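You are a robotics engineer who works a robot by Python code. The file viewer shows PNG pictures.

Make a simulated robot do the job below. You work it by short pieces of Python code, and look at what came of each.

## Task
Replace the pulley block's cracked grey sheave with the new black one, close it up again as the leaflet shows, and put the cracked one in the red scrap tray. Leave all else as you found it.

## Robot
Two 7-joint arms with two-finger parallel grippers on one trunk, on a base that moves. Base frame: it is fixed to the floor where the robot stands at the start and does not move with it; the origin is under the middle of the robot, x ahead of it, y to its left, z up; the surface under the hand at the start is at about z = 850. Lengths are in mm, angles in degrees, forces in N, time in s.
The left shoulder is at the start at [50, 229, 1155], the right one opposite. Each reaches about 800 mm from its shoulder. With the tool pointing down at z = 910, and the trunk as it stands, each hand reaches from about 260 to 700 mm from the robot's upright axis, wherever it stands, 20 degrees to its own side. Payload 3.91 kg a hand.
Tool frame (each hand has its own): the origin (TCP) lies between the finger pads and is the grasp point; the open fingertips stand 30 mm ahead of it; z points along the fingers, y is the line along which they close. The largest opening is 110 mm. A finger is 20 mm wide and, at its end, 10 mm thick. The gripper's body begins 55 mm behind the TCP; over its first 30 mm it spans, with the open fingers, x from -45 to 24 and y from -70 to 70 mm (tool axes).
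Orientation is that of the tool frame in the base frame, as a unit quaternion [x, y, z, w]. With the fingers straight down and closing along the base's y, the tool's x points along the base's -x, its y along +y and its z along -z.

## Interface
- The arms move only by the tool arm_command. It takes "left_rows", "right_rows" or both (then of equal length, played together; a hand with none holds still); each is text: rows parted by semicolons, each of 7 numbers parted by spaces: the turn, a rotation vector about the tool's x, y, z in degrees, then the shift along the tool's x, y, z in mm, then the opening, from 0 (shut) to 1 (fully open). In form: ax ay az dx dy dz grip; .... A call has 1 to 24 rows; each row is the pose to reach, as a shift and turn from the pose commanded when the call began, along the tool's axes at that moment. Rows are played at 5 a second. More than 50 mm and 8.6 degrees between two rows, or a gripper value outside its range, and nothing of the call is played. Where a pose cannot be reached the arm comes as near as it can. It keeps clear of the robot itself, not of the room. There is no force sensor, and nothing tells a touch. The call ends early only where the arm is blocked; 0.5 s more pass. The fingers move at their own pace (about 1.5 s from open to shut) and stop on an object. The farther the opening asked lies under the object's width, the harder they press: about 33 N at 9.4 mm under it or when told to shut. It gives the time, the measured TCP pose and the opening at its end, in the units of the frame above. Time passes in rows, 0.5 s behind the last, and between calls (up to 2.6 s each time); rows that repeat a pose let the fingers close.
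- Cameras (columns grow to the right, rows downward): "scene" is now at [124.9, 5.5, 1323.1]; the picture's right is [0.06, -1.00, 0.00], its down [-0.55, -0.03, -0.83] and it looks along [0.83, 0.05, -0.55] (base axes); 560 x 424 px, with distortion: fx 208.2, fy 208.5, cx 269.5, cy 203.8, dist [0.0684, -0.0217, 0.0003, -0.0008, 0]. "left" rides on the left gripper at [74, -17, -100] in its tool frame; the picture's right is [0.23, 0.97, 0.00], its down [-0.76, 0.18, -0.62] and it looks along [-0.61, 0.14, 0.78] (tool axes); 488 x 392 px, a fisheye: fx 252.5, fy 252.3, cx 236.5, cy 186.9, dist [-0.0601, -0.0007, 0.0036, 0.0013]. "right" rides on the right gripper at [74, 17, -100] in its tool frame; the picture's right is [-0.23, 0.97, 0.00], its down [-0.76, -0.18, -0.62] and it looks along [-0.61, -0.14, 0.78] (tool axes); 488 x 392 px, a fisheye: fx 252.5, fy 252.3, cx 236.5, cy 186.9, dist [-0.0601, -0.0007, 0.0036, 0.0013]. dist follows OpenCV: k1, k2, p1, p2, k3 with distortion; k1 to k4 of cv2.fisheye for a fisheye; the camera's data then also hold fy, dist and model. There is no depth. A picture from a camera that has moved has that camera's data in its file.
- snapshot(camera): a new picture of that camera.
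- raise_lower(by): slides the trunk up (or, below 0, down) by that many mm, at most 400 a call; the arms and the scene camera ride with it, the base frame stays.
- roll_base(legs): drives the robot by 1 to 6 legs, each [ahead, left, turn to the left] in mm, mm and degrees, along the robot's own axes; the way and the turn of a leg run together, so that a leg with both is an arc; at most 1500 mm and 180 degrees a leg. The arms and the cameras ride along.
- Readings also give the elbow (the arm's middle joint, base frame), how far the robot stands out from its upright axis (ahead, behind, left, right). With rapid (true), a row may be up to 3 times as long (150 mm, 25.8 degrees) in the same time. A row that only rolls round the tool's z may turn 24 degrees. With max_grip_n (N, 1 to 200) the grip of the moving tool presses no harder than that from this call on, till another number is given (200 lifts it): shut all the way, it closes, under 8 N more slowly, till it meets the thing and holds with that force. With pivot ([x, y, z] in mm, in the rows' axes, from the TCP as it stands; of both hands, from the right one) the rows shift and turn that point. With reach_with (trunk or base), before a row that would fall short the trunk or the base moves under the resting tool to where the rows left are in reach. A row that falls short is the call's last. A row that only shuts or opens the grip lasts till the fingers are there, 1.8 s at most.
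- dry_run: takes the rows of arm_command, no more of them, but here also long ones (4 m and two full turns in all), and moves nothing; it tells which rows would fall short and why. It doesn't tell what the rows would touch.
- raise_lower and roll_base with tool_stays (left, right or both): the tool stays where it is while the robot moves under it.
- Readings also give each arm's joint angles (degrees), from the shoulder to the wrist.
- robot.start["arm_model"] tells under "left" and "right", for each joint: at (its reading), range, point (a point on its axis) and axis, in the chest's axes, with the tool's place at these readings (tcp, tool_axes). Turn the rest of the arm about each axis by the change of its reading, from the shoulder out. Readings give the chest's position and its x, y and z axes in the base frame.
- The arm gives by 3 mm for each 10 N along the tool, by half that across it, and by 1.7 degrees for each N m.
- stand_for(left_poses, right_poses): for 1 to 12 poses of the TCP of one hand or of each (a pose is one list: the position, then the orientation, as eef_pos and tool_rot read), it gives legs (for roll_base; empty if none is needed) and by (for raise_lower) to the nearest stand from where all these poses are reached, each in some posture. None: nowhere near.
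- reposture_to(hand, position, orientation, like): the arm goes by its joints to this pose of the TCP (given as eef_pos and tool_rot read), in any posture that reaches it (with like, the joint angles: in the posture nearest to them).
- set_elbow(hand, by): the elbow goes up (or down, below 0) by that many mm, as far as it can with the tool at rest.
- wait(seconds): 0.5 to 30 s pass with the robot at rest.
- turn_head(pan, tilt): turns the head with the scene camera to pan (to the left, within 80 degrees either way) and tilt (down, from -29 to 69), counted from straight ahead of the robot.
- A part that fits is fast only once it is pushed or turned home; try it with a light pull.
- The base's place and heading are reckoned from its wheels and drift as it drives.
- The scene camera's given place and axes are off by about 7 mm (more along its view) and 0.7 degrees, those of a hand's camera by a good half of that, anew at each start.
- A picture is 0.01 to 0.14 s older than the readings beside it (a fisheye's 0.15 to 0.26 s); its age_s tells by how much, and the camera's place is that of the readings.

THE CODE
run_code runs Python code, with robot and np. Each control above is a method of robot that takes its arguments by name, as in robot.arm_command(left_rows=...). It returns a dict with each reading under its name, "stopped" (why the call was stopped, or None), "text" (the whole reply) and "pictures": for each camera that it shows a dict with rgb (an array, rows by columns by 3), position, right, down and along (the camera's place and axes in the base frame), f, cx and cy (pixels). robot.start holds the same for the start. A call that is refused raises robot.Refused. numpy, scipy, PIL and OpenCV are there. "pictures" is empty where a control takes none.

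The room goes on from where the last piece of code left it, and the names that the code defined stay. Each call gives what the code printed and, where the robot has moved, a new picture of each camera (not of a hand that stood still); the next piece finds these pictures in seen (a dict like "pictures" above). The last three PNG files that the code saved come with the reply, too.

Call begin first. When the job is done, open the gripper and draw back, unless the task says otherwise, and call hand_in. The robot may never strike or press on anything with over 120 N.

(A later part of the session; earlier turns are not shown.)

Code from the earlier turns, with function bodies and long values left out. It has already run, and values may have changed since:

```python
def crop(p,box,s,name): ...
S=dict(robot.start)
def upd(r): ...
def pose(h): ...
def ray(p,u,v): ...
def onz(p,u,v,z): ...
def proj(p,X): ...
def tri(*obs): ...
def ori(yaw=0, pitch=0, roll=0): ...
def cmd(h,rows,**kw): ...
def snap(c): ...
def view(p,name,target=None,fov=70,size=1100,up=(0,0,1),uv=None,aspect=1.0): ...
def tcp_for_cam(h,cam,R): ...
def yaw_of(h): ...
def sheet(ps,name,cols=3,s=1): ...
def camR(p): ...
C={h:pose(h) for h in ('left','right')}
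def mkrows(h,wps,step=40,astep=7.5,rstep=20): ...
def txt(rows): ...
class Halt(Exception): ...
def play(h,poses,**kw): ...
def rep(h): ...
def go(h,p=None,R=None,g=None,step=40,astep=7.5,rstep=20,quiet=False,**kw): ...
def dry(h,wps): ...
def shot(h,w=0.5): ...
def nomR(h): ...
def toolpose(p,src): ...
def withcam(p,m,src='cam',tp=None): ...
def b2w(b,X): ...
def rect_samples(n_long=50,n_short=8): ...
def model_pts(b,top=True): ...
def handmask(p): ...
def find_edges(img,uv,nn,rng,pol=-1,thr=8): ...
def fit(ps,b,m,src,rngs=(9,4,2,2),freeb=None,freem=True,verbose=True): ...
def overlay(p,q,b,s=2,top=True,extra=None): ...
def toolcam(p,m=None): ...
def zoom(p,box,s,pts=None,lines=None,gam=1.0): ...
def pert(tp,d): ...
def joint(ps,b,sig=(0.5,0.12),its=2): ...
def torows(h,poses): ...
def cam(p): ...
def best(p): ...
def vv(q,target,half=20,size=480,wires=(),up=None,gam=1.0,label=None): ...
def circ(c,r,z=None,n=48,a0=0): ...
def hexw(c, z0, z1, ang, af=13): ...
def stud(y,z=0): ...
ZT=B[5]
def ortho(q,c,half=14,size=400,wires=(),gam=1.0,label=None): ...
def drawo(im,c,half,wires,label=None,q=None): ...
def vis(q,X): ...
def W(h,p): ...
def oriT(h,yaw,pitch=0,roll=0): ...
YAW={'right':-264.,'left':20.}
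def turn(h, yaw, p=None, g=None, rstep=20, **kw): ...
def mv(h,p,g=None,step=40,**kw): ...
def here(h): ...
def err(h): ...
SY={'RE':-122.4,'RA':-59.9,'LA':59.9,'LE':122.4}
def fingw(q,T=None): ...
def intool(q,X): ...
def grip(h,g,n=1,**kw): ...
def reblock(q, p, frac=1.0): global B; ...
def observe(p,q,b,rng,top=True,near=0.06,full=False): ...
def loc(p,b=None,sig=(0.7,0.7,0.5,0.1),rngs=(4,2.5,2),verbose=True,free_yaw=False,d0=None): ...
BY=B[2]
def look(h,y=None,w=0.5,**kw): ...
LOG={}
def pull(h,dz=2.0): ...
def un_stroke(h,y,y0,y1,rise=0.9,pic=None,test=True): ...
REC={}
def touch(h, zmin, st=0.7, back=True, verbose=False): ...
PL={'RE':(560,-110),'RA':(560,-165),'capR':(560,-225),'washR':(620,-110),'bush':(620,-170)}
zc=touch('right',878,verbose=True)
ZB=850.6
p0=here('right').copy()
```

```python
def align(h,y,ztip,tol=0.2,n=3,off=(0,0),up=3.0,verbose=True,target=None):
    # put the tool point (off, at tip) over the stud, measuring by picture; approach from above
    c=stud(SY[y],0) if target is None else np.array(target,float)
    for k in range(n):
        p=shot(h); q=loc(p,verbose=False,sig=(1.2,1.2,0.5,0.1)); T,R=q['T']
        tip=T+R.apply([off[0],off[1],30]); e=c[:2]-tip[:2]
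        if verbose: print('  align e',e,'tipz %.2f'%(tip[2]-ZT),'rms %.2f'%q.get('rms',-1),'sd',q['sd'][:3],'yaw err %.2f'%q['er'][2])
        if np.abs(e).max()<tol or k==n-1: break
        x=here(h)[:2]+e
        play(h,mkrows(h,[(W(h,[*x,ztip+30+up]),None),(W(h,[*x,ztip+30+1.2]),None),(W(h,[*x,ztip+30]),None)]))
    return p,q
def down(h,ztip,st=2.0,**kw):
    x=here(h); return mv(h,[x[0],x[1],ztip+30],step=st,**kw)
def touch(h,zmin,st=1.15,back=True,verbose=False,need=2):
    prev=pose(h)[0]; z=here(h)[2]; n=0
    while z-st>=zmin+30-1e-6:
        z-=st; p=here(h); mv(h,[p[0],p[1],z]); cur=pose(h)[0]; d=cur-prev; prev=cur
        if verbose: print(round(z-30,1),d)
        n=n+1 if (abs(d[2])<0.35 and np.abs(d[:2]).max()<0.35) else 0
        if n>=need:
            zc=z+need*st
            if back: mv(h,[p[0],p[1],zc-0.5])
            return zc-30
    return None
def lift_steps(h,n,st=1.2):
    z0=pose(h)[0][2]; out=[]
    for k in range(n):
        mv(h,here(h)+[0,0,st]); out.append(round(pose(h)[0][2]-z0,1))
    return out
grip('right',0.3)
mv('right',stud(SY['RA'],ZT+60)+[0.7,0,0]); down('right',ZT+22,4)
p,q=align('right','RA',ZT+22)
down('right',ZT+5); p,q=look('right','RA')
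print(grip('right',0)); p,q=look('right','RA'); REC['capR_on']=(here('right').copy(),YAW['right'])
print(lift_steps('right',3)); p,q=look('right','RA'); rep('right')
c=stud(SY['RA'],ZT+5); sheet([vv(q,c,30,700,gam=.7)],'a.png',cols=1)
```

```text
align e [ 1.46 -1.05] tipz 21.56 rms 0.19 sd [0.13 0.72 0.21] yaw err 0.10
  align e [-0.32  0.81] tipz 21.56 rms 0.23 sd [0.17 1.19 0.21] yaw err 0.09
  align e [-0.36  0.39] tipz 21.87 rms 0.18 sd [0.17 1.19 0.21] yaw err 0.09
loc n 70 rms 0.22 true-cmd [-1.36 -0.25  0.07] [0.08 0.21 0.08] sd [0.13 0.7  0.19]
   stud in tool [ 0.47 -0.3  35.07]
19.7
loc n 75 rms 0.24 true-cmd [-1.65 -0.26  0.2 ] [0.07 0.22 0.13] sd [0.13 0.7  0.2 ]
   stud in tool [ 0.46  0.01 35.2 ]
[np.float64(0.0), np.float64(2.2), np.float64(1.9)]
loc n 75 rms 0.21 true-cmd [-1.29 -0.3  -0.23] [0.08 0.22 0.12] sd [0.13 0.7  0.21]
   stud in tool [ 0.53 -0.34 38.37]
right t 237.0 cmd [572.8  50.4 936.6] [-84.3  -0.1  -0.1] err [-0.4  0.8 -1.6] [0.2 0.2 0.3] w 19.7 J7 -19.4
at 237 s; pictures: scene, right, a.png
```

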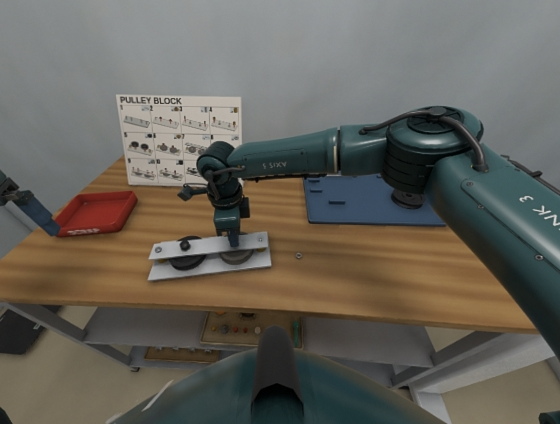

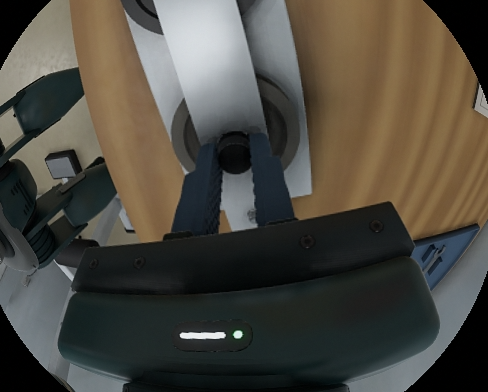

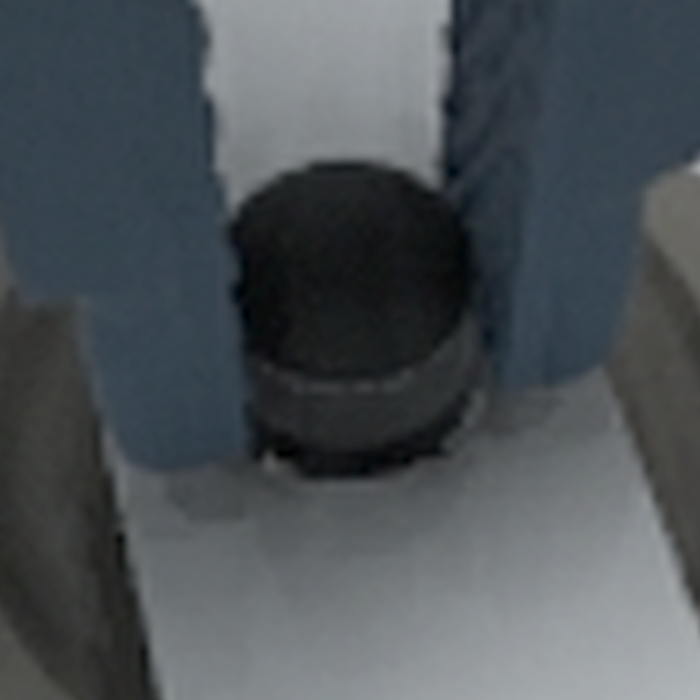

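```python
mv('right',here('right')+[0,0,16],step=2); print(err('right'))
mv('right',here('right')+[0,0,25]); p,q=look('right','RA')
c=stud(SY['RA'],ZT+5); ims=[vv(q,c,25,600,gam=.8)]
T,R=q['T']; ims+=[vv(q,T+R.apply([0,0,25]),25,600,gam=.6)]
mv('right',[*PL['capR'],985]); down('right',ZB+20,20); down('right',ZB+7,4)
zc=touch('right',ZB-1,verbose=True); print(zc-ZB)
sheet(ims,'a.png',cols=2)
```

```text
[-2.08  0.89  0.16]
loc n 88 rms 0.14 true-cmd [-1.57  0.11 -0.22] [0.07 0.28 0.09] sd [0.16 0.44 0.24]
   stud in tool [ 0.02  0.12 79.39]
856.4 [ 0.7  0.2 -1.3]
855.3 [-0.8  0.1 -0.8]
854.2 [ 0.8 -1.8 -0.9]
853.0 [-1.5  1.1 -2. ]
851.9 [ 1.1  0.2 -0.3]
850.7 [0. 0. 0.]
Traceback (most recent call last):
  File "code42", line 7, in <module>
    zc=touch('right',ZB-1,verbose=True); print(zc-ZB)
                                               ~~^~~
TypeError: unsupported operand type(s) for -: 'NoneType' and 'float'
at 247 s; pictures: scene, right
```

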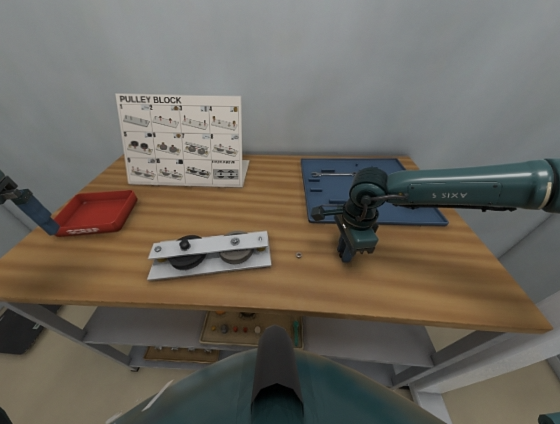

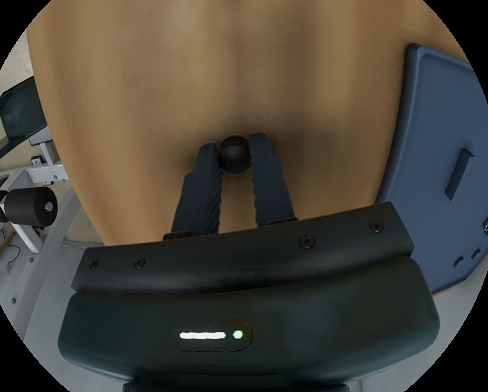

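```python
zc=touch('right',ZB-3,verbose=True,need=1,back=False); print(zc)
down('right',852.0)
grip('right',0.3); REC['capR']=(here('right').copy(),YAW['right'])
down('right',ZB+25,5); pc=shot('right')
down('right',ZT+45); grip('right',0.19)
mv('right',stud(SY['RA'],ZT+70)+[1.2,0,0]); turn('right',-114.16); down('right',ZT+16,4)
p,q=align('right','RA',ZT+16)
c=stud(SY['RA'],ZT+8.5)
sheet(ims+[ortho(q,c,16,600,wires=hexw(c,ZT+2,ZT+8.5,BY+90)[1:2],gam=.8)],'a.png',cols=3)
```

```text
849.6 [0. 0. 0.]
850.7000000000002
  align e [ 0.23 -0.35] tipz 16.14 rms 0.18 sd [0.13 0.35 0.2 ] yaw err -0.07
  align e [0.19 0.13] tipz 15.77 rms 0.20 sd [0.13 0.35 0.2 ] yaw err -0.08
at 264 s; pictures: scene, right, a.png
```

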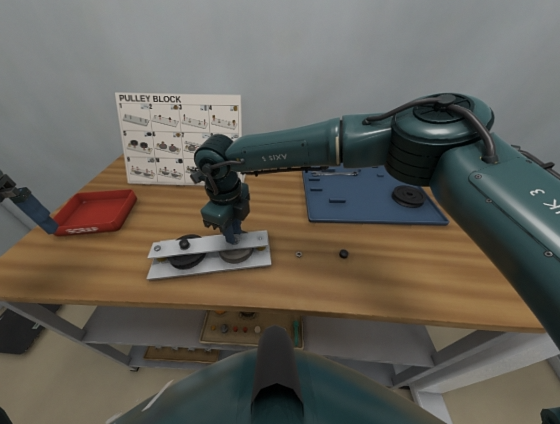

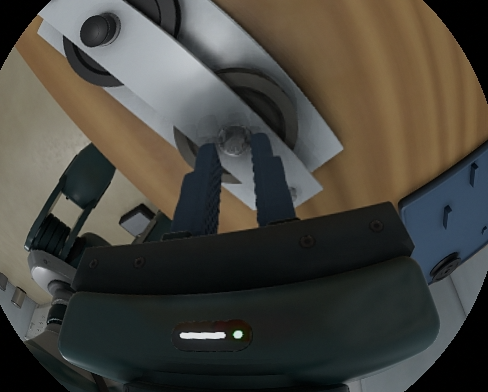

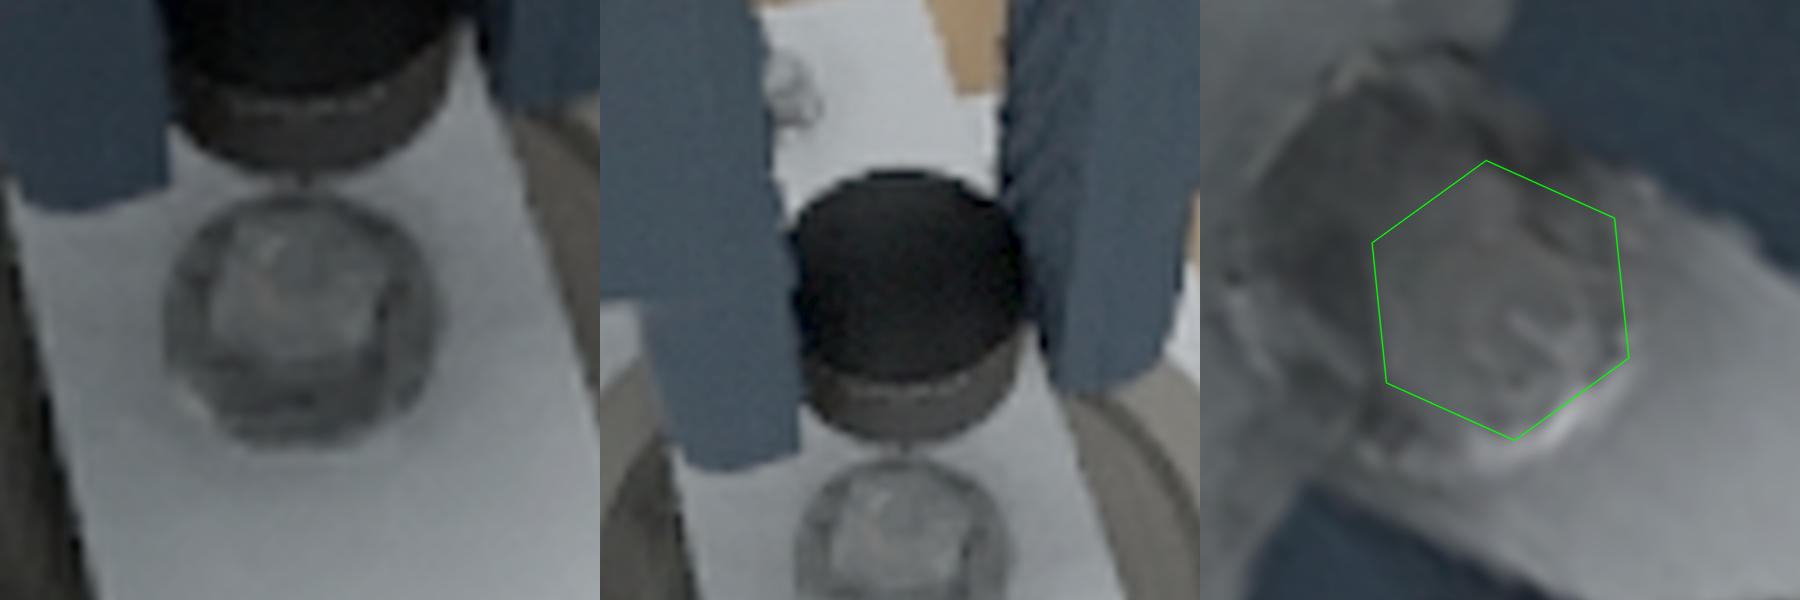

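```python
down('right',ZT+3.2); p,q=look('right','RA')
print(grip('right',0)); p,q=look('right','RA')
turn('right',YAW['right']+50,rstep=5); p,q=look('right','RA',free_yaw=True); rep('right')
mv('right',here('right')+[0,0,0.5])
turn('right',55.84); LOG['RA']=170; p,q=look('right','RA',free_yaw=True); rep('right')
IM=[]
for k in range(4):
    d,ims=un_stroke('right','RA',-244.16,55.84,rise=1.04,pic=-124.16); IM+=ims
    if d>0.9: break
sheet(IM,'a.png',cols=4)
```

```text
loc n 102 rms 0.13 true-cmd [-0.88  0.32  0.14] [-0.08 -0.09 -0.06] sd [0.12 0.31 0.18]
   stud in tool [-0.18 -0.57 33.34]
12.0
loc n 102 rms 0.17 true-cmd [-1.36  0.49  0.35] [ 0.   -0.01 -0.01] sd [0.12 0.34 0.21]
   stud in tool [-0.15 -0.01 33.55]
loc n 73 rms 0.20 true-cmd [-1.61  0.29  0.79] [ 0.12 -0.02 -0.04] sd [0.13 0.7  0.19]
   stud in tool [-0.08  0.15 33.99]
right t 270.7 cmd [572.4  50.3 931.2] [-64.3  -0.1  -0.2] err [-0.8  2.   0.6] [ 0.3 -0.2  0.1] w 12.1 J7 -38.9
loc n 109 rms 0.15 true-cmd [-1.34 -0.06  0.08] [ 0.08  0.28 -0.01] sd [0.14 0.14 0.27]
   stud in tool [-0.35  0.15 33.78]
right t 273.0 cmd [572.4  50.3 931.7] [55.7  0.2 -0. ] err [-0.6  1.  -0.1] [0.2 0.2 0.3] w 12.0 J7 -159.0
loc n 102 rms 0.21 true-cmd [-1.4   0.53 -0.06] [-0.04  0.12 -0.19] sd [0.14 0.32 0.25]
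   stud in tool [-0.1   0.12 33.64]
RA turned 470.0 w 12.4 12.3 z 4.74 err [-0.77  0.11  0.52] pull 0.0
loc n 111 rms 0.23 true-cmd [-1.57 -0.09 -0.27] [-0.05 -0.09 -0.2 ] sd [0.14 0.31 0.25]
   stud in tool [ 0.44 -0.2  34.47]
RA turned 770.0 w 12.1 12.0 z 5.78 err [-0.87  0.21  0.48] pull 0.0
loc n 109 rms 0.19 true-cmd [-1.07  0.07 -0.26] [-0.01 -0.01 -0.19] sd [0.14 0.31 0.25]
   stud in tool [ 0.03 -0.46 35.52]
RA turned 1070.0 w 12.5 12.4 z 6.82 err [-1.27  0.01  1.04] pull 0.0
loc n 104 rms 0.21 true-cmd [-1.78 -0.23 -0.6 ] [ 0.1   0.06 -0.15] sd [0.14 0.31 0.25]
   stud in tool [ 0.65  0.03 36.22]
RA turned 1370.0 w 12.4 12.3 z 7.86 err [-1.27 -0.39 -0.8 ] pull 0.0
at 319 s; pictures: scene, right, a.png
```

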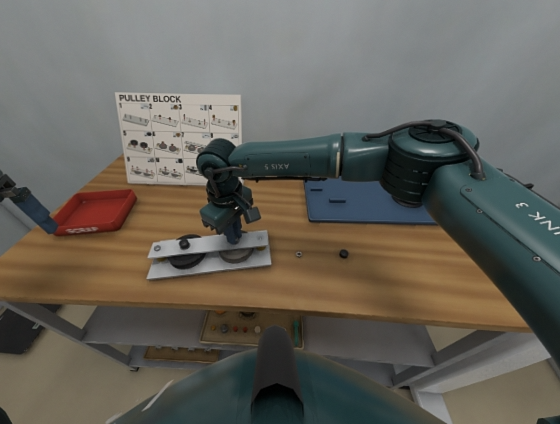

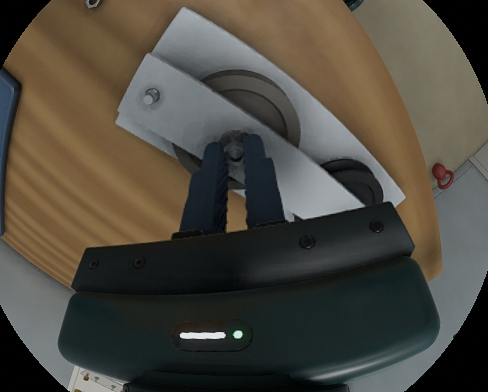

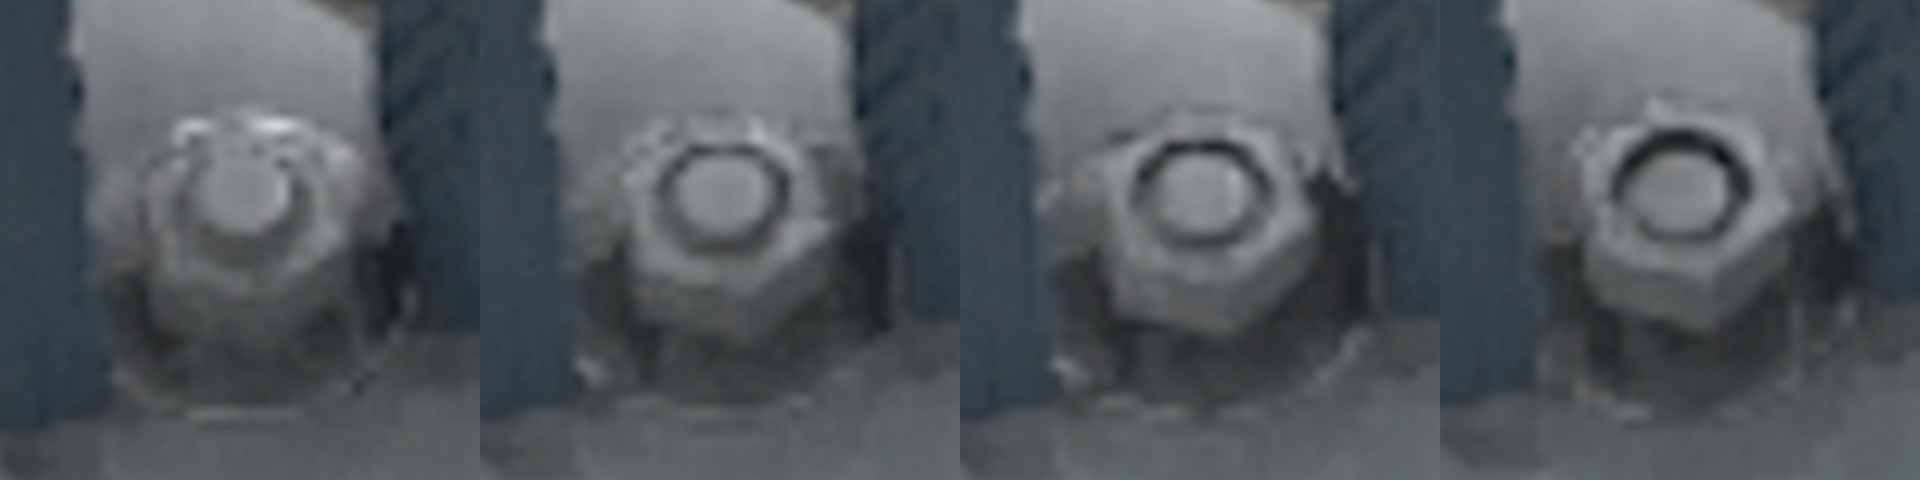

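```python
def pull(h,dz=2.4):
    z0=pose(h)[0][2]; p0=here(h)
    mv(h,p0+[0,0,dz]); z1=pose(h)[0][2]
    return z1-z0,p0
IM=[]
for k in range(4):
    d,ims=un_stroke('right','RA',-244.16,55.84,rise=1.04,pic=-124.16); IM+=ims
    if abs(d)>0.45: break
sheet(IM,'a.png',cols=4)
```

```text
loc n 114 rms 0.20 true-cmd [-2.16  0.07 -0.36] [ 0.1   0.08 -0.1 ] sd [0.13 0.31 0.24]
   stud in tool [ 0.62  0.53 37.5 ]
RA turned 1670.0 w 12.2 12.1 z 8.9 err [-1.87  1.71  0.76] pull 0.0
loc n 107 rms 0.27 true-cmd [-1.9   0.36 -0.79] [ 0.09  0.32 -0.12] sd [0.14 0.32 0.26]
   stud in tool [ 0.33  0.6  38.1 ]
RA turned 1970.0 w 12.4 12.3 z 9.94 err [-0.37  0.11  0.42] pull 2.0
at 341 s; pictures: scene, a.png
```

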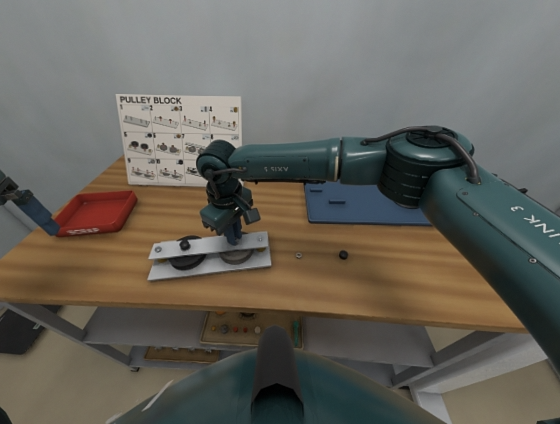

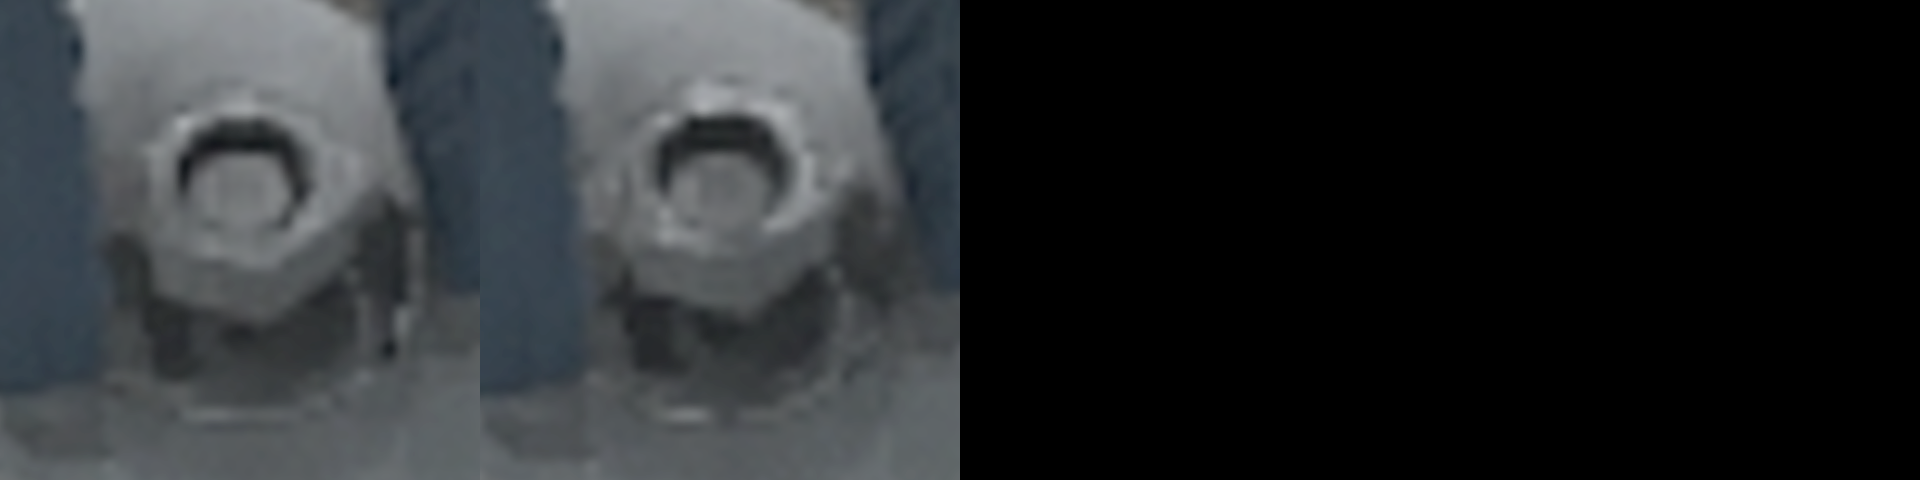

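```python
def held_view(h,q,z=30,half=20,size=500,wires=(),gam=.7):
    T,R=q['T'] if 'T' in q else best(q); return vv(q,T+R.apply([0,0,z]),half,size,wires=wires,gam=gam)
def put(h,name,yaw,g=0.2,zc=None,hi=985,start=6):
    turn(h,yaw); x=here(h); mv(h,[x[0],x[1],max(hi,x[2])]); mv(h,[*PL[name],hi]); down(h,ZB+20,25); down(h,ZB+start,4)
    z=touch(h,ZB-4); print(name,'touch at',None if z is None else round(z-ZB,2))
    if z is None: raise Halt()
    pa=shot(h); grip(h,g); REC[name]=(here(h).copy(),YAW[h]); pb=shot(h)
    down(h,ZB+14,4); pc=shot(h); REC[name+'_pics']=(pa,pb,pc)
    down(h,hi-30)
    return [held_view(h,cam(pa)),held_view(h,cam(pb)),vv(cam(pc),[*PL[name],ZB+3],20,500,gam=.7)]
REC['RA_off']=(here('right').copy(),YAW['right'])
mv('right',here('right')+[0,0,12],step=2); print(err('right'))
p,q=look('right','RA'); ims=[held_view('right',q)]
mv('right',here('right')+[0,0,25])
ims+=put('right','RA',-54.16)
sheet(ims,'a.png',cols=4)
```

```text
[-1.47  0.21  0.12]
loc n 119 rms 0.15 true-cmd [-1.39  0.47 -0.83] [-0.04  0.08 -0.39] sd [0.15 0.16 0.24]
   stud in tool [ 0.04 -0.08 51.11]
RA touch at 0.25
at 367 s; pictures: scene, right, a.png
```

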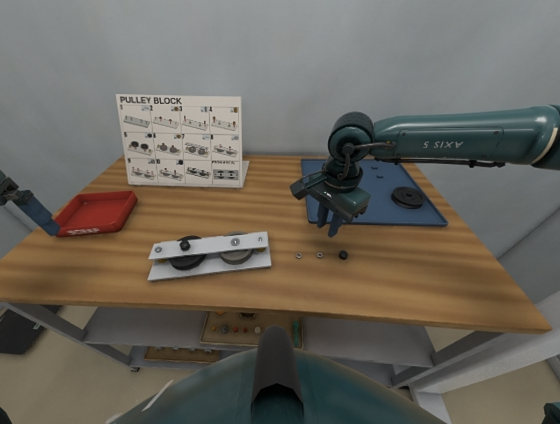

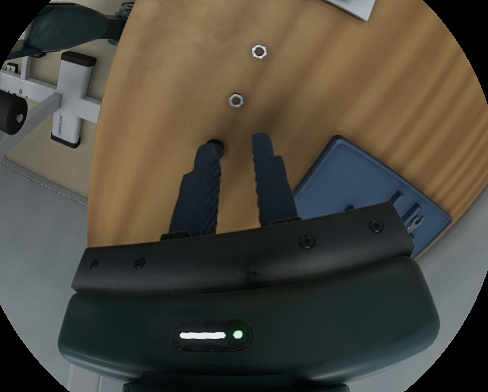

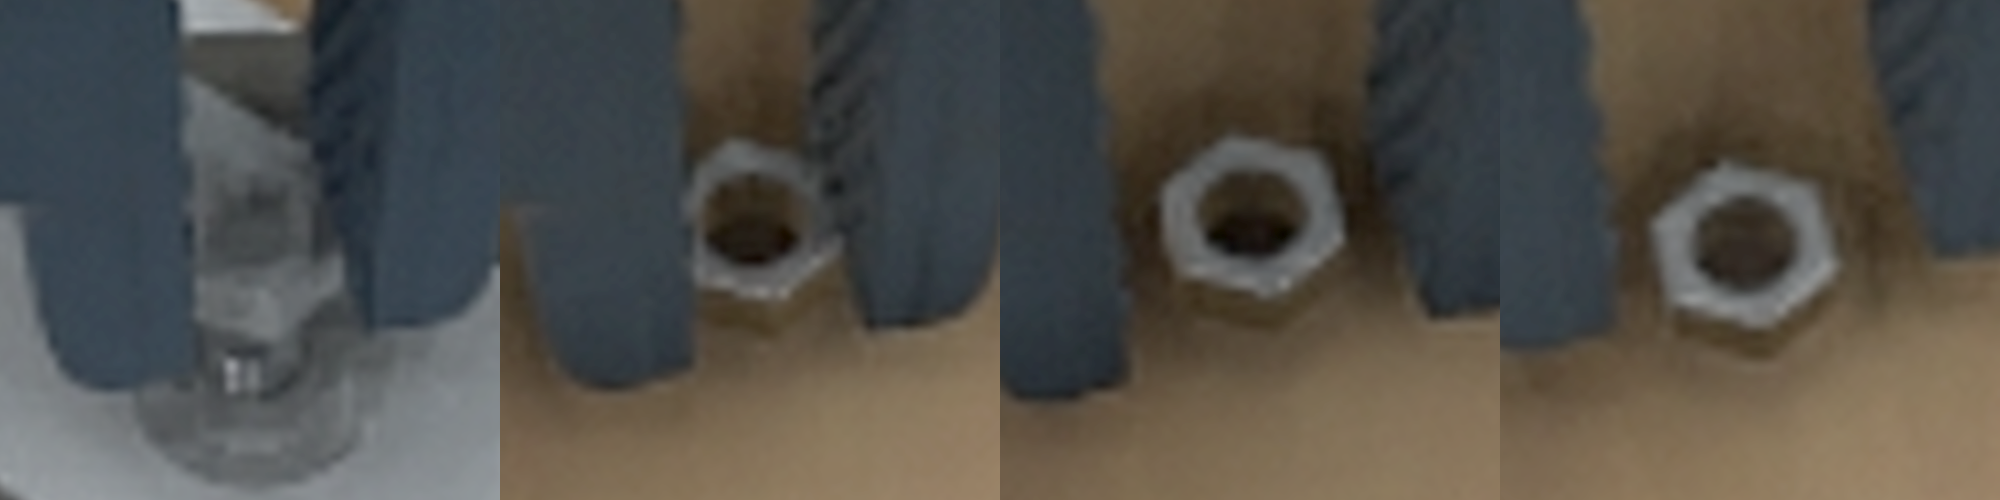

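```python
grip('right',0.29)
mv('right',stud(SY['RA'],985)+[1.3,-0.2,0]); down('right',ZT+16,8)
p,q=align('right','RA',ZT+16)
c=stud(SY['RA'],ZT+2); ims=[vv(q,c,22,500,wires=[circ(c,12),circ(c,3,ZT+12)],gam=.8)]
down('right',ZT+3.5); z=touch('right',ZT-3,need=1,back=False,verbose=True); print(z-ZT)
p,q=look('right','RA'); ims+=[vv(q,c,22,500,wires=[circ(c,12)],gam=.8)]
sheet(ims,'a.png',cols=2); rep('right')
```

```text
align e [-0.79  0.16] tipz 15.94 rms 0.13 sd [0.13 0.52 0.2 ] yaw err 0.08
  align e [-0.    0.17] tipz 16.00 rms 0.14 sd [0.13 0.52 0.2 ] yaw err 0.08
899.5 [ 0.8 -0.1 -1. ]
898.3 [-0.5  0.5 -0.5]
897.2 [ 0.5 -0.3 -1.2]
896.0 [ 0.   0.  -0.1]
0.05000000000006821
loc n 76 rms 0.17 true-cmd [-0.43 -0.04  1.46] [ 0.09 -0.14  0.07] sd [0.12 0.7  0.19]
   stud in tool [ 0.11 -0.11 30.36]
right t 376.8 cmd [571.5  50.6 926.9] [-54.3  -0.1  -0.2] err [0.  1.2 1.1] [ 0.2 -0.2  0.1] w 32.0 J7 -48.9
at 377 s; pictures: scene, right, a.png
```

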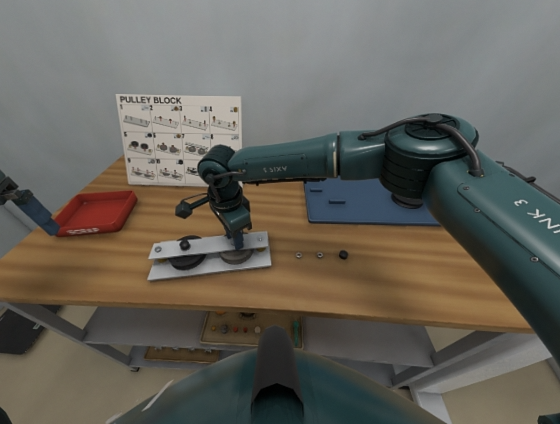

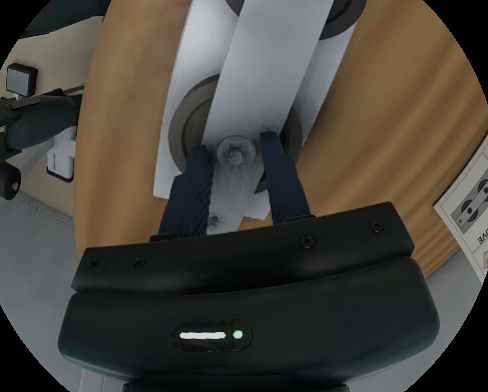

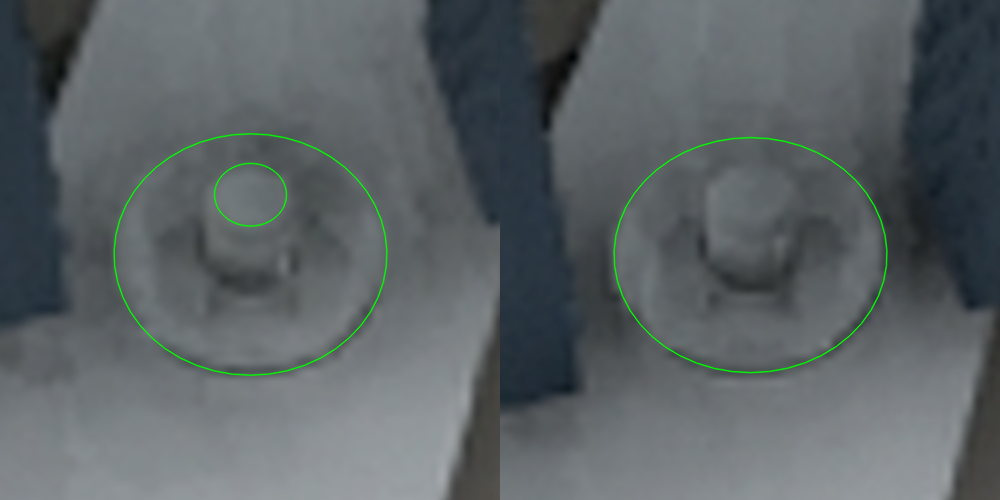

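```python
down('right',ZT+0.2)
print(grip('right',0,max_grip_n=20)); print(grip('right',0)); p,q=look('right','RA'); ims=[held_view('right',q)]
REC['washR_on']=(here('right').copy(),YAW['right'])
mv('right',here('right')+[0,0,5],step=1.3); p,q=look('right','RA'); ims+=[held_view('right',q)]; print(S['right_grip_width'])
mv('right',here('right')+[0,0,14],step=1.5); p,q=look('right','RA'); ims+=[held_view('right',q)]; print(S['right_grip_width'])
sheet(ims,'a.png',cols=3)
```

```text
21.4
21.4
loc n 76 rms 0.16 true-cmd [-0.59 -0.08  0.33] [-0.02 -0.11  0.13] sd [0.1  0.51 0.19]
   stud in tool [ 0.09  0.09 30.53]
loc n 77 rms 0.17 true-cmd [-0.45 -1.05  0.57] [ 0.06 -0.06  0.09] sd [0.12 0.7  0.2 ]
   stud in tool [ 0.9   0.53 35.77]
21.4
loc n 81 rms 0.16 true-cmd [-0.63 -0.65  0.5 ] [ 0.04 -0.04  0.11] sd [0.13 0.7  0.21]
   stud in tool [ 0.48  0.45 49.7 ]
21.4
at 384 s; pictures: scene, right, a.png
```

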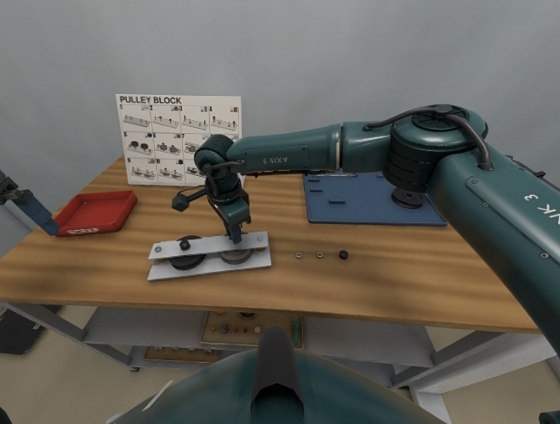

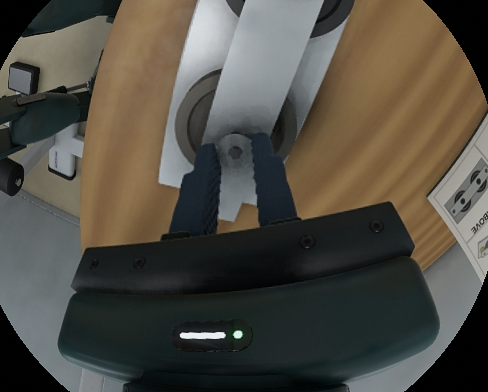

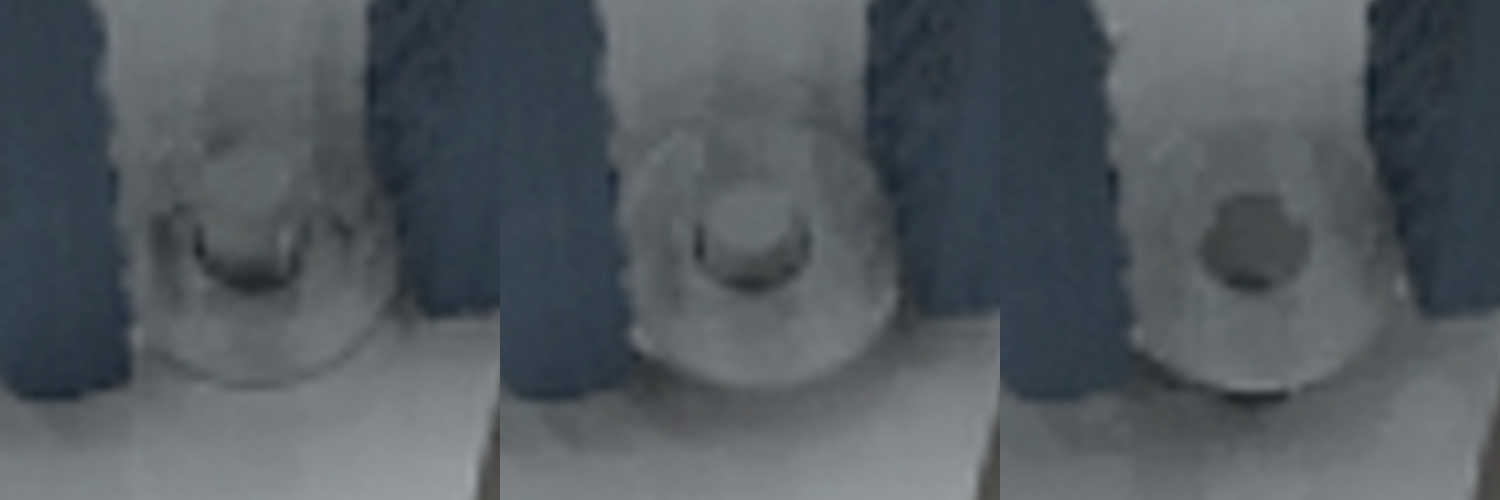

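```python
ims=put('right','washR',-54.16,g=0.3)
mv('right',[560,-230,1030]); grip('right',0.3,max_grip_n=200)
YAW['left']=20.
turn('left',BY+60,p=[540,260,1020],g=0.3)
mv('left',stud(SY['LA'],985)); down('left',ZT+22,8)
p,q=align('left','LA',ZT+22)
c=stud(SY['LA'],ZT+8); ims+=[vv(q,c,22,500,wires=[circ(c,10.3,ZT+15),circ(c,12,ZT+2)],gam=.8)]
sheet(ims,'a.png',cols=4); rep('left')
```

```text
washR touch at -0.9
  align e [-0.14 -0.45] tipz 22.00 rms 0.15 sd [0.12 0.46 0.2 ] yaw err -0.18
  align e [-0.03  0.26] tipz 21.59 rms 0.17 sd [0.12 0.52 0.2 ] yaw err -0.19
  align e [-0.01  0.14] tipz 21.65 rms 0.18 sd [0.12 0.53 0.2 ] yaw err -0.18
left t 415.4 cmd [558.1 171.8 948.8] [65.8 -0.2 -0.1] err [ 0.2 -1.3  1. ] [-0.2  0.3  0.1] w 32.6 J7 -55.8
at 415 s; pictures: scene, right, left, a.png
```

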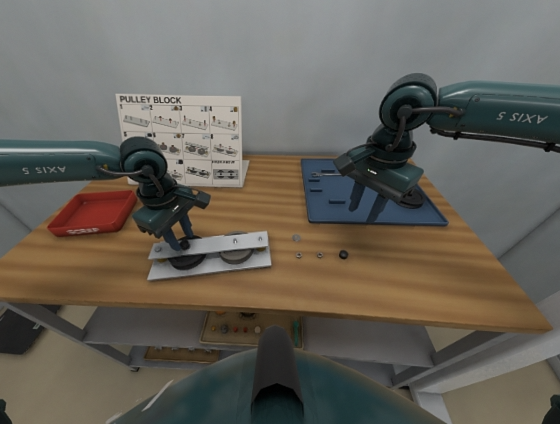

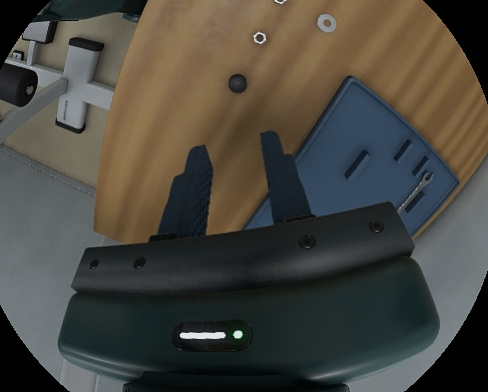

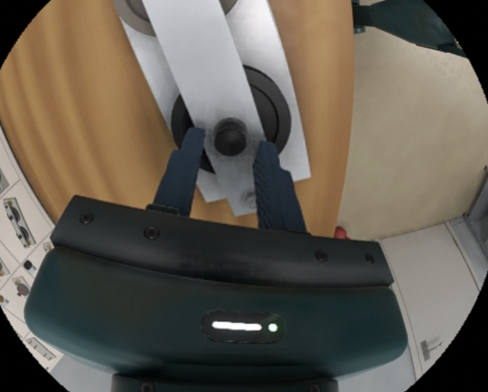

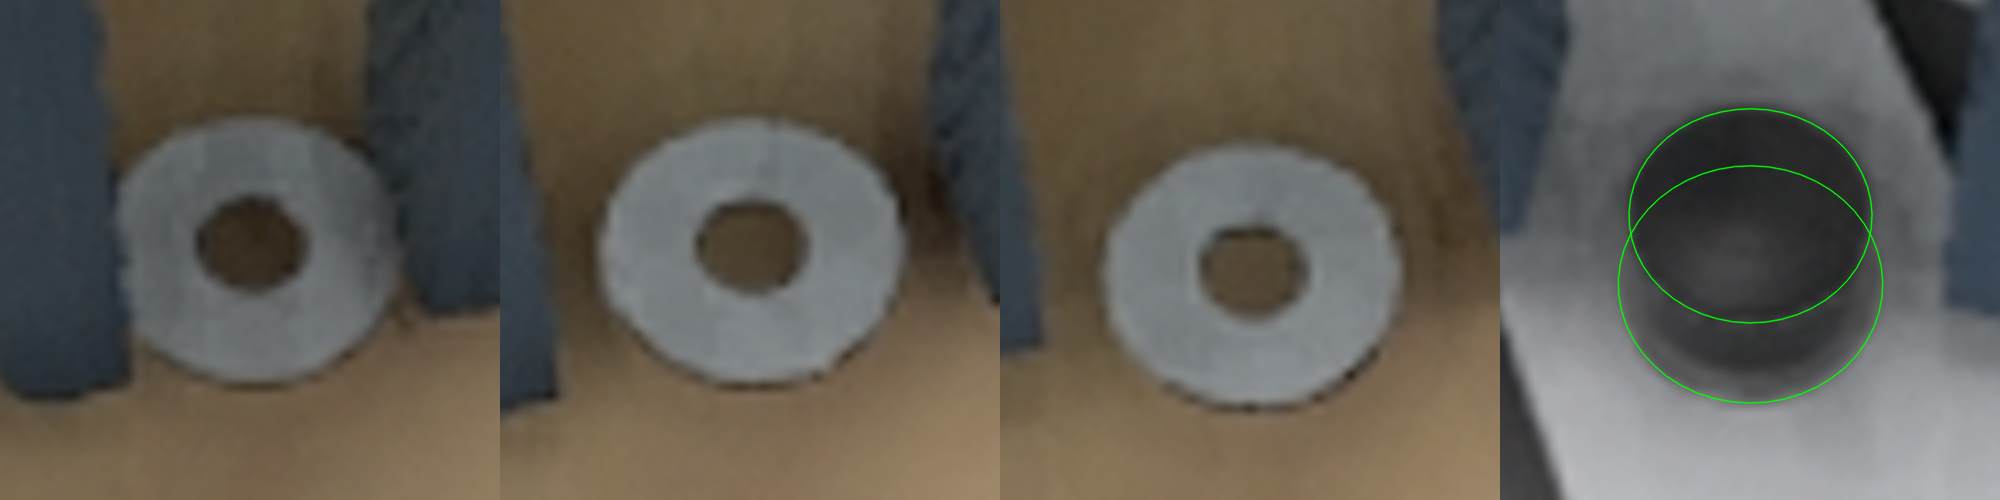

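```python
PL.update({'LE':(540,325),'LA':(540,380),'capL':(540,440),'washL':(597,325)})
down('left',ZT+5.5); p,q=look('left','LA')
print(grip('left',0)); p,q=look('left','LA'); REC['capL_on']=(here('left').copy(),YAW['left']); ims=[held_view('left',q)]
print(lift_steps('left',4)); p,q=look('left','LA'); ims+=[held_view('left',q)]
if intool(q,stud(SY['LA'],ZT))[2]>38.5:
    mv('left',here('left')+[0,0,16],step=2); mv('left',here('left')+[0,0,25]); p,q=look('left','LA'); ims+=[held_view('left',q)]
    ims+=put('left','capL',YAW['left'],g=0.3)
sheet(ims,'a.png',cols=3)
```

```text
loc n 78 rms 0.16 true-cmd [ 0.35  0.35 -0.01] [-0.06  0.02 -0.17] sd [0.12 0.7  0.19]
   stud in tool [ 0.18  0.1  35.49]
19.7
loc n 76 rms 0.19 true-cmd [ 0.06  0.22 -0.02] [-0.07  0.03 -0.25] sd [0.12 0.51 0.2 ]
   stud in tool [-0.07 -0.11 35.48]
[np.float64(0.0), np.float64(1.5), np.float64(2.3), np.float64(3.7)]
loc n 78 rms 0.17 true-cmd [ 0.25  0.24 -0.51] [-0.06  0.03 -0.17] sd [0.11 0.44 0.2 ]
   stud in tool [ 0.03  0.05 39.79]
loc n 90 rms 0.15 true-cmd [ 0.14  0.22 -0.76] [-0.05  0.04 -0.17] sd [0.16 0.42 0.25]
   stud in tool [-0.08 -0.06 80.54]
capL touch at 1.4
at 446 s; pictures: scene, left, a.png
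```

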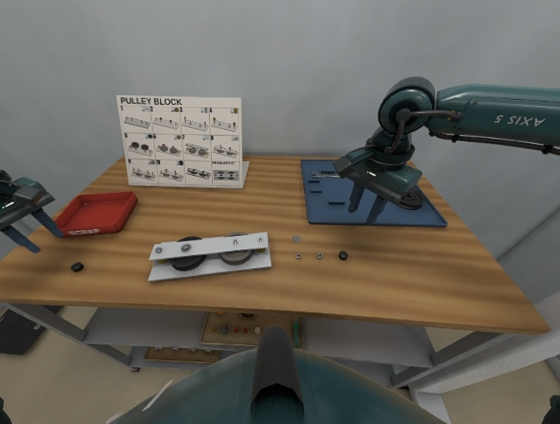

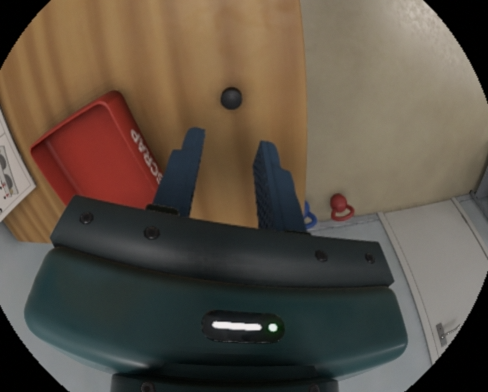

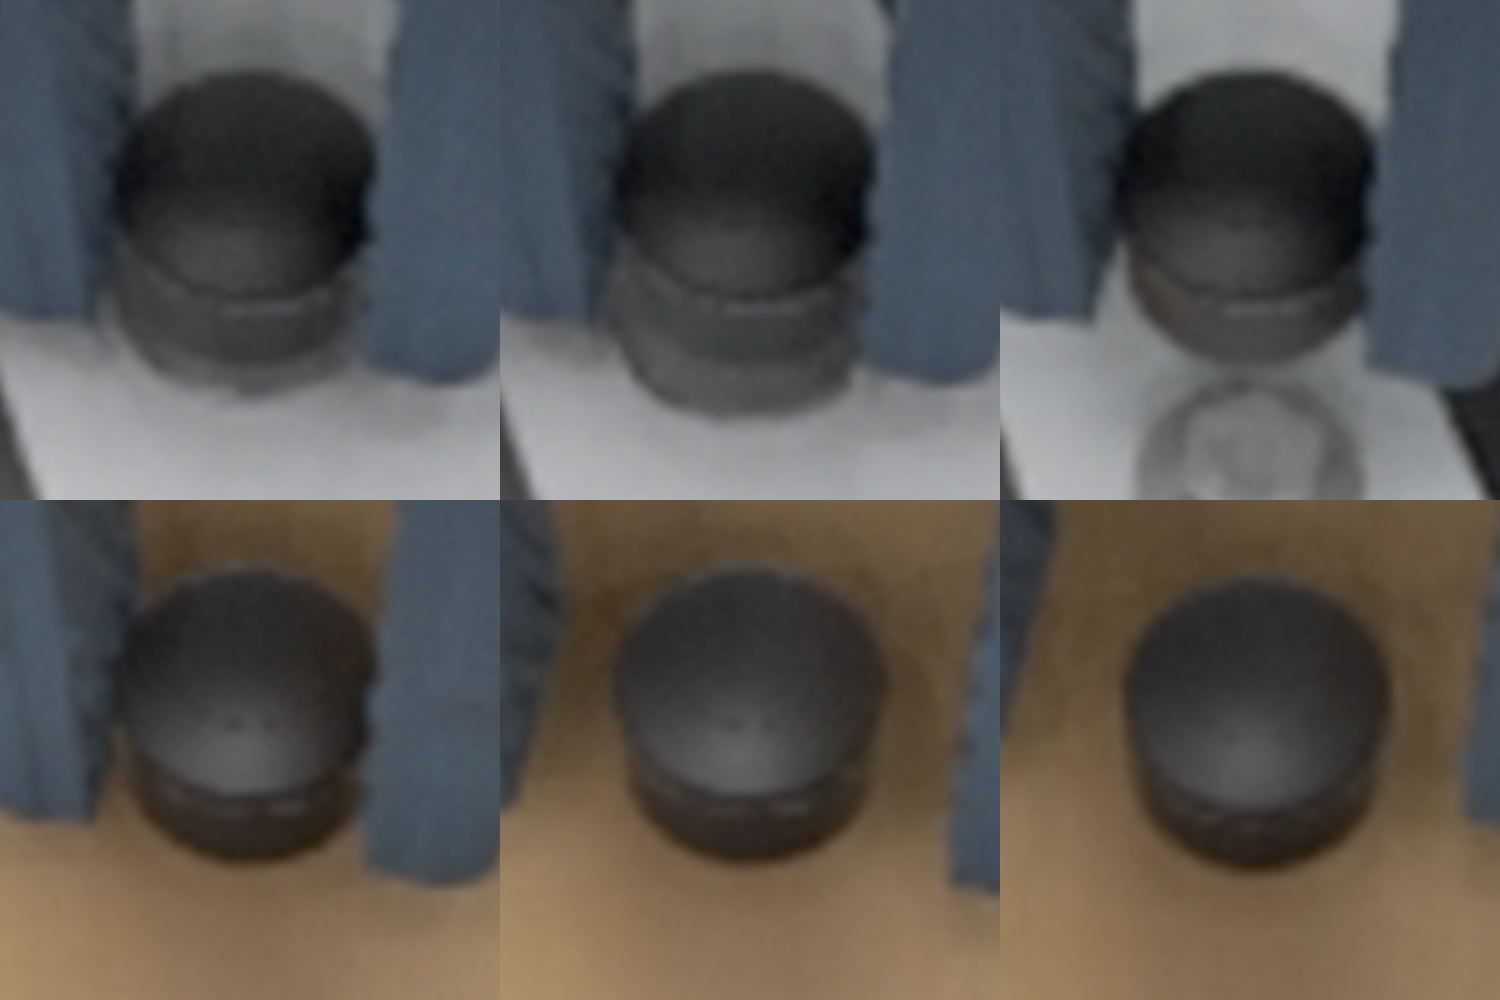

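```python
grip('left',0.19)
mv('left',stud(SY['LA'],985)+[-0.1,-0.2,0]); down('left',ZT+16,8)
p,q=align('left','LA',ZT+16)
down('left',ZT+3.2); p,q=look('left','LA')
print(grip('left',0)); p,q=look('left','LA')
turn('left',YAW['left']+50,rstep=5); p,q=look('left','LA',free_yaw=True); rep('left')
mv('left',here('left')+[0,0,0.6])
turn('left',275.84); LOG['LA']=210; p,q=look('left','LA',free_yaw=True); rep('left')
IM=[]
for k in range(4):
    d,ims=un_stroke('left','LA',-24.16,275.84,rise=1.04,pic=35.84); IM+=ims
    if abs(d)>0.45: break
sheet(IM,'a.png',cols=4)
```

```text
align e [-0.3  -0.21] tipz 16.04 rms 0.15 sd [0.12 0.47 0.2 ] yaw err -0.17
  align e [ 0.48 -0.19] tipz 16.08 rms 0.15 sd [0.12 0.53 0.21] yaw err -0.17
  align e [-0.31  0.04] tipz 15.96 rms 0.17 sd [0.12 0.47 0.21] yaw err -0.18
loc n 73 rms 0.17 true-cmd [0.35 0.49 0.34] [-0.06  0.04 -0.17] sd [0.12 0.5  0.2 ]
   stud in tool [ 0.03  0.43 33.54]
12.3
loc n 76 rms 0.12 true-cmd [-0.04  0.49  0.45] [ 0.02  0.11 -0.08] sd [0.11 0.41 0.19]
   stud in tool [-0.1   0.01 33.65]
loc n 87 rms 0.17 true-cmd [0.07 0.38 0.57] [-0.05  0.1   0.24] sd [0.12 0.37 0.21]
   stud in tool [-0.25 -0.04 33.77]
left t 459.9 cmd [558.4 171.4 930. ] [115.8  -0.   -0.2] err [1.1 0.2 1.5] [-0.1  0.3  0.3] w 12.3 J7 -4.8
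loc n 71 rms 0.18 true-cmd [-0.34  0.96  0.41] [ 0.02 -0.13  0.08] sd [0.11 0.13 0.21]
   stud in tool [-0.39  0.16 34.21]
left t 463.0 cmd [558.4 171.4 930.6] [-84.2   0.1   0.2] err [-0.2 -1.3  1.6] [-0.1 -0.   0.1] w 12.2 J7 155.0
loc n 114 rms 0.19 true-cmd [ 0.21  0.14 -0.33] [ 0.04 -0.17  0.06] sd [0.11 0.3  0.2 ]
   stud in tool [ 0.06  0.58 33.47]
LA turned 510.0 w 12.0 11.9 z 4.84 err [-0.44  0.47  0.12] pull 0.0
loc n 111 rms 0.17 true-cmd [ 0.57  0.5  -0.47] [-0.12 -0.13 -0.16] sd [0.11 0.31 0.2 ]
   stud in tool [ 0.48  0.56 34.37]
LA turned 810.0 w 12.1 12.0 z 5.88 err [ 0.26  0.77 -0.62] pull 0.0
loc n 112 rms 0.19 true-cmd [ 0.33  0.39 -0.57] [ 0.14 -0.03 -0.16] sd [0.12 0.3  0.2 ]
   stud in tool [ 0.27  0.35 35.31]
LA turned 1110.0 w 12.2 12.2 z 6.92 err [0.66 1.27 0.54] pull 0.0
loc n 117 rms 0.22 true-cmd [-0.71  0.43 -0.49] [-0.07 -0.12 -0.13] sd [0.12 0.3  0.2 ]
   stud in tool [-0.58 -0.16 36.43]
LA turned 1410.0 w 12.3 12.3 z 7.96 err [-0.74  1.37  0.6 ] pull 0.0
at 507 s; pictures: scene, left, a.png
```

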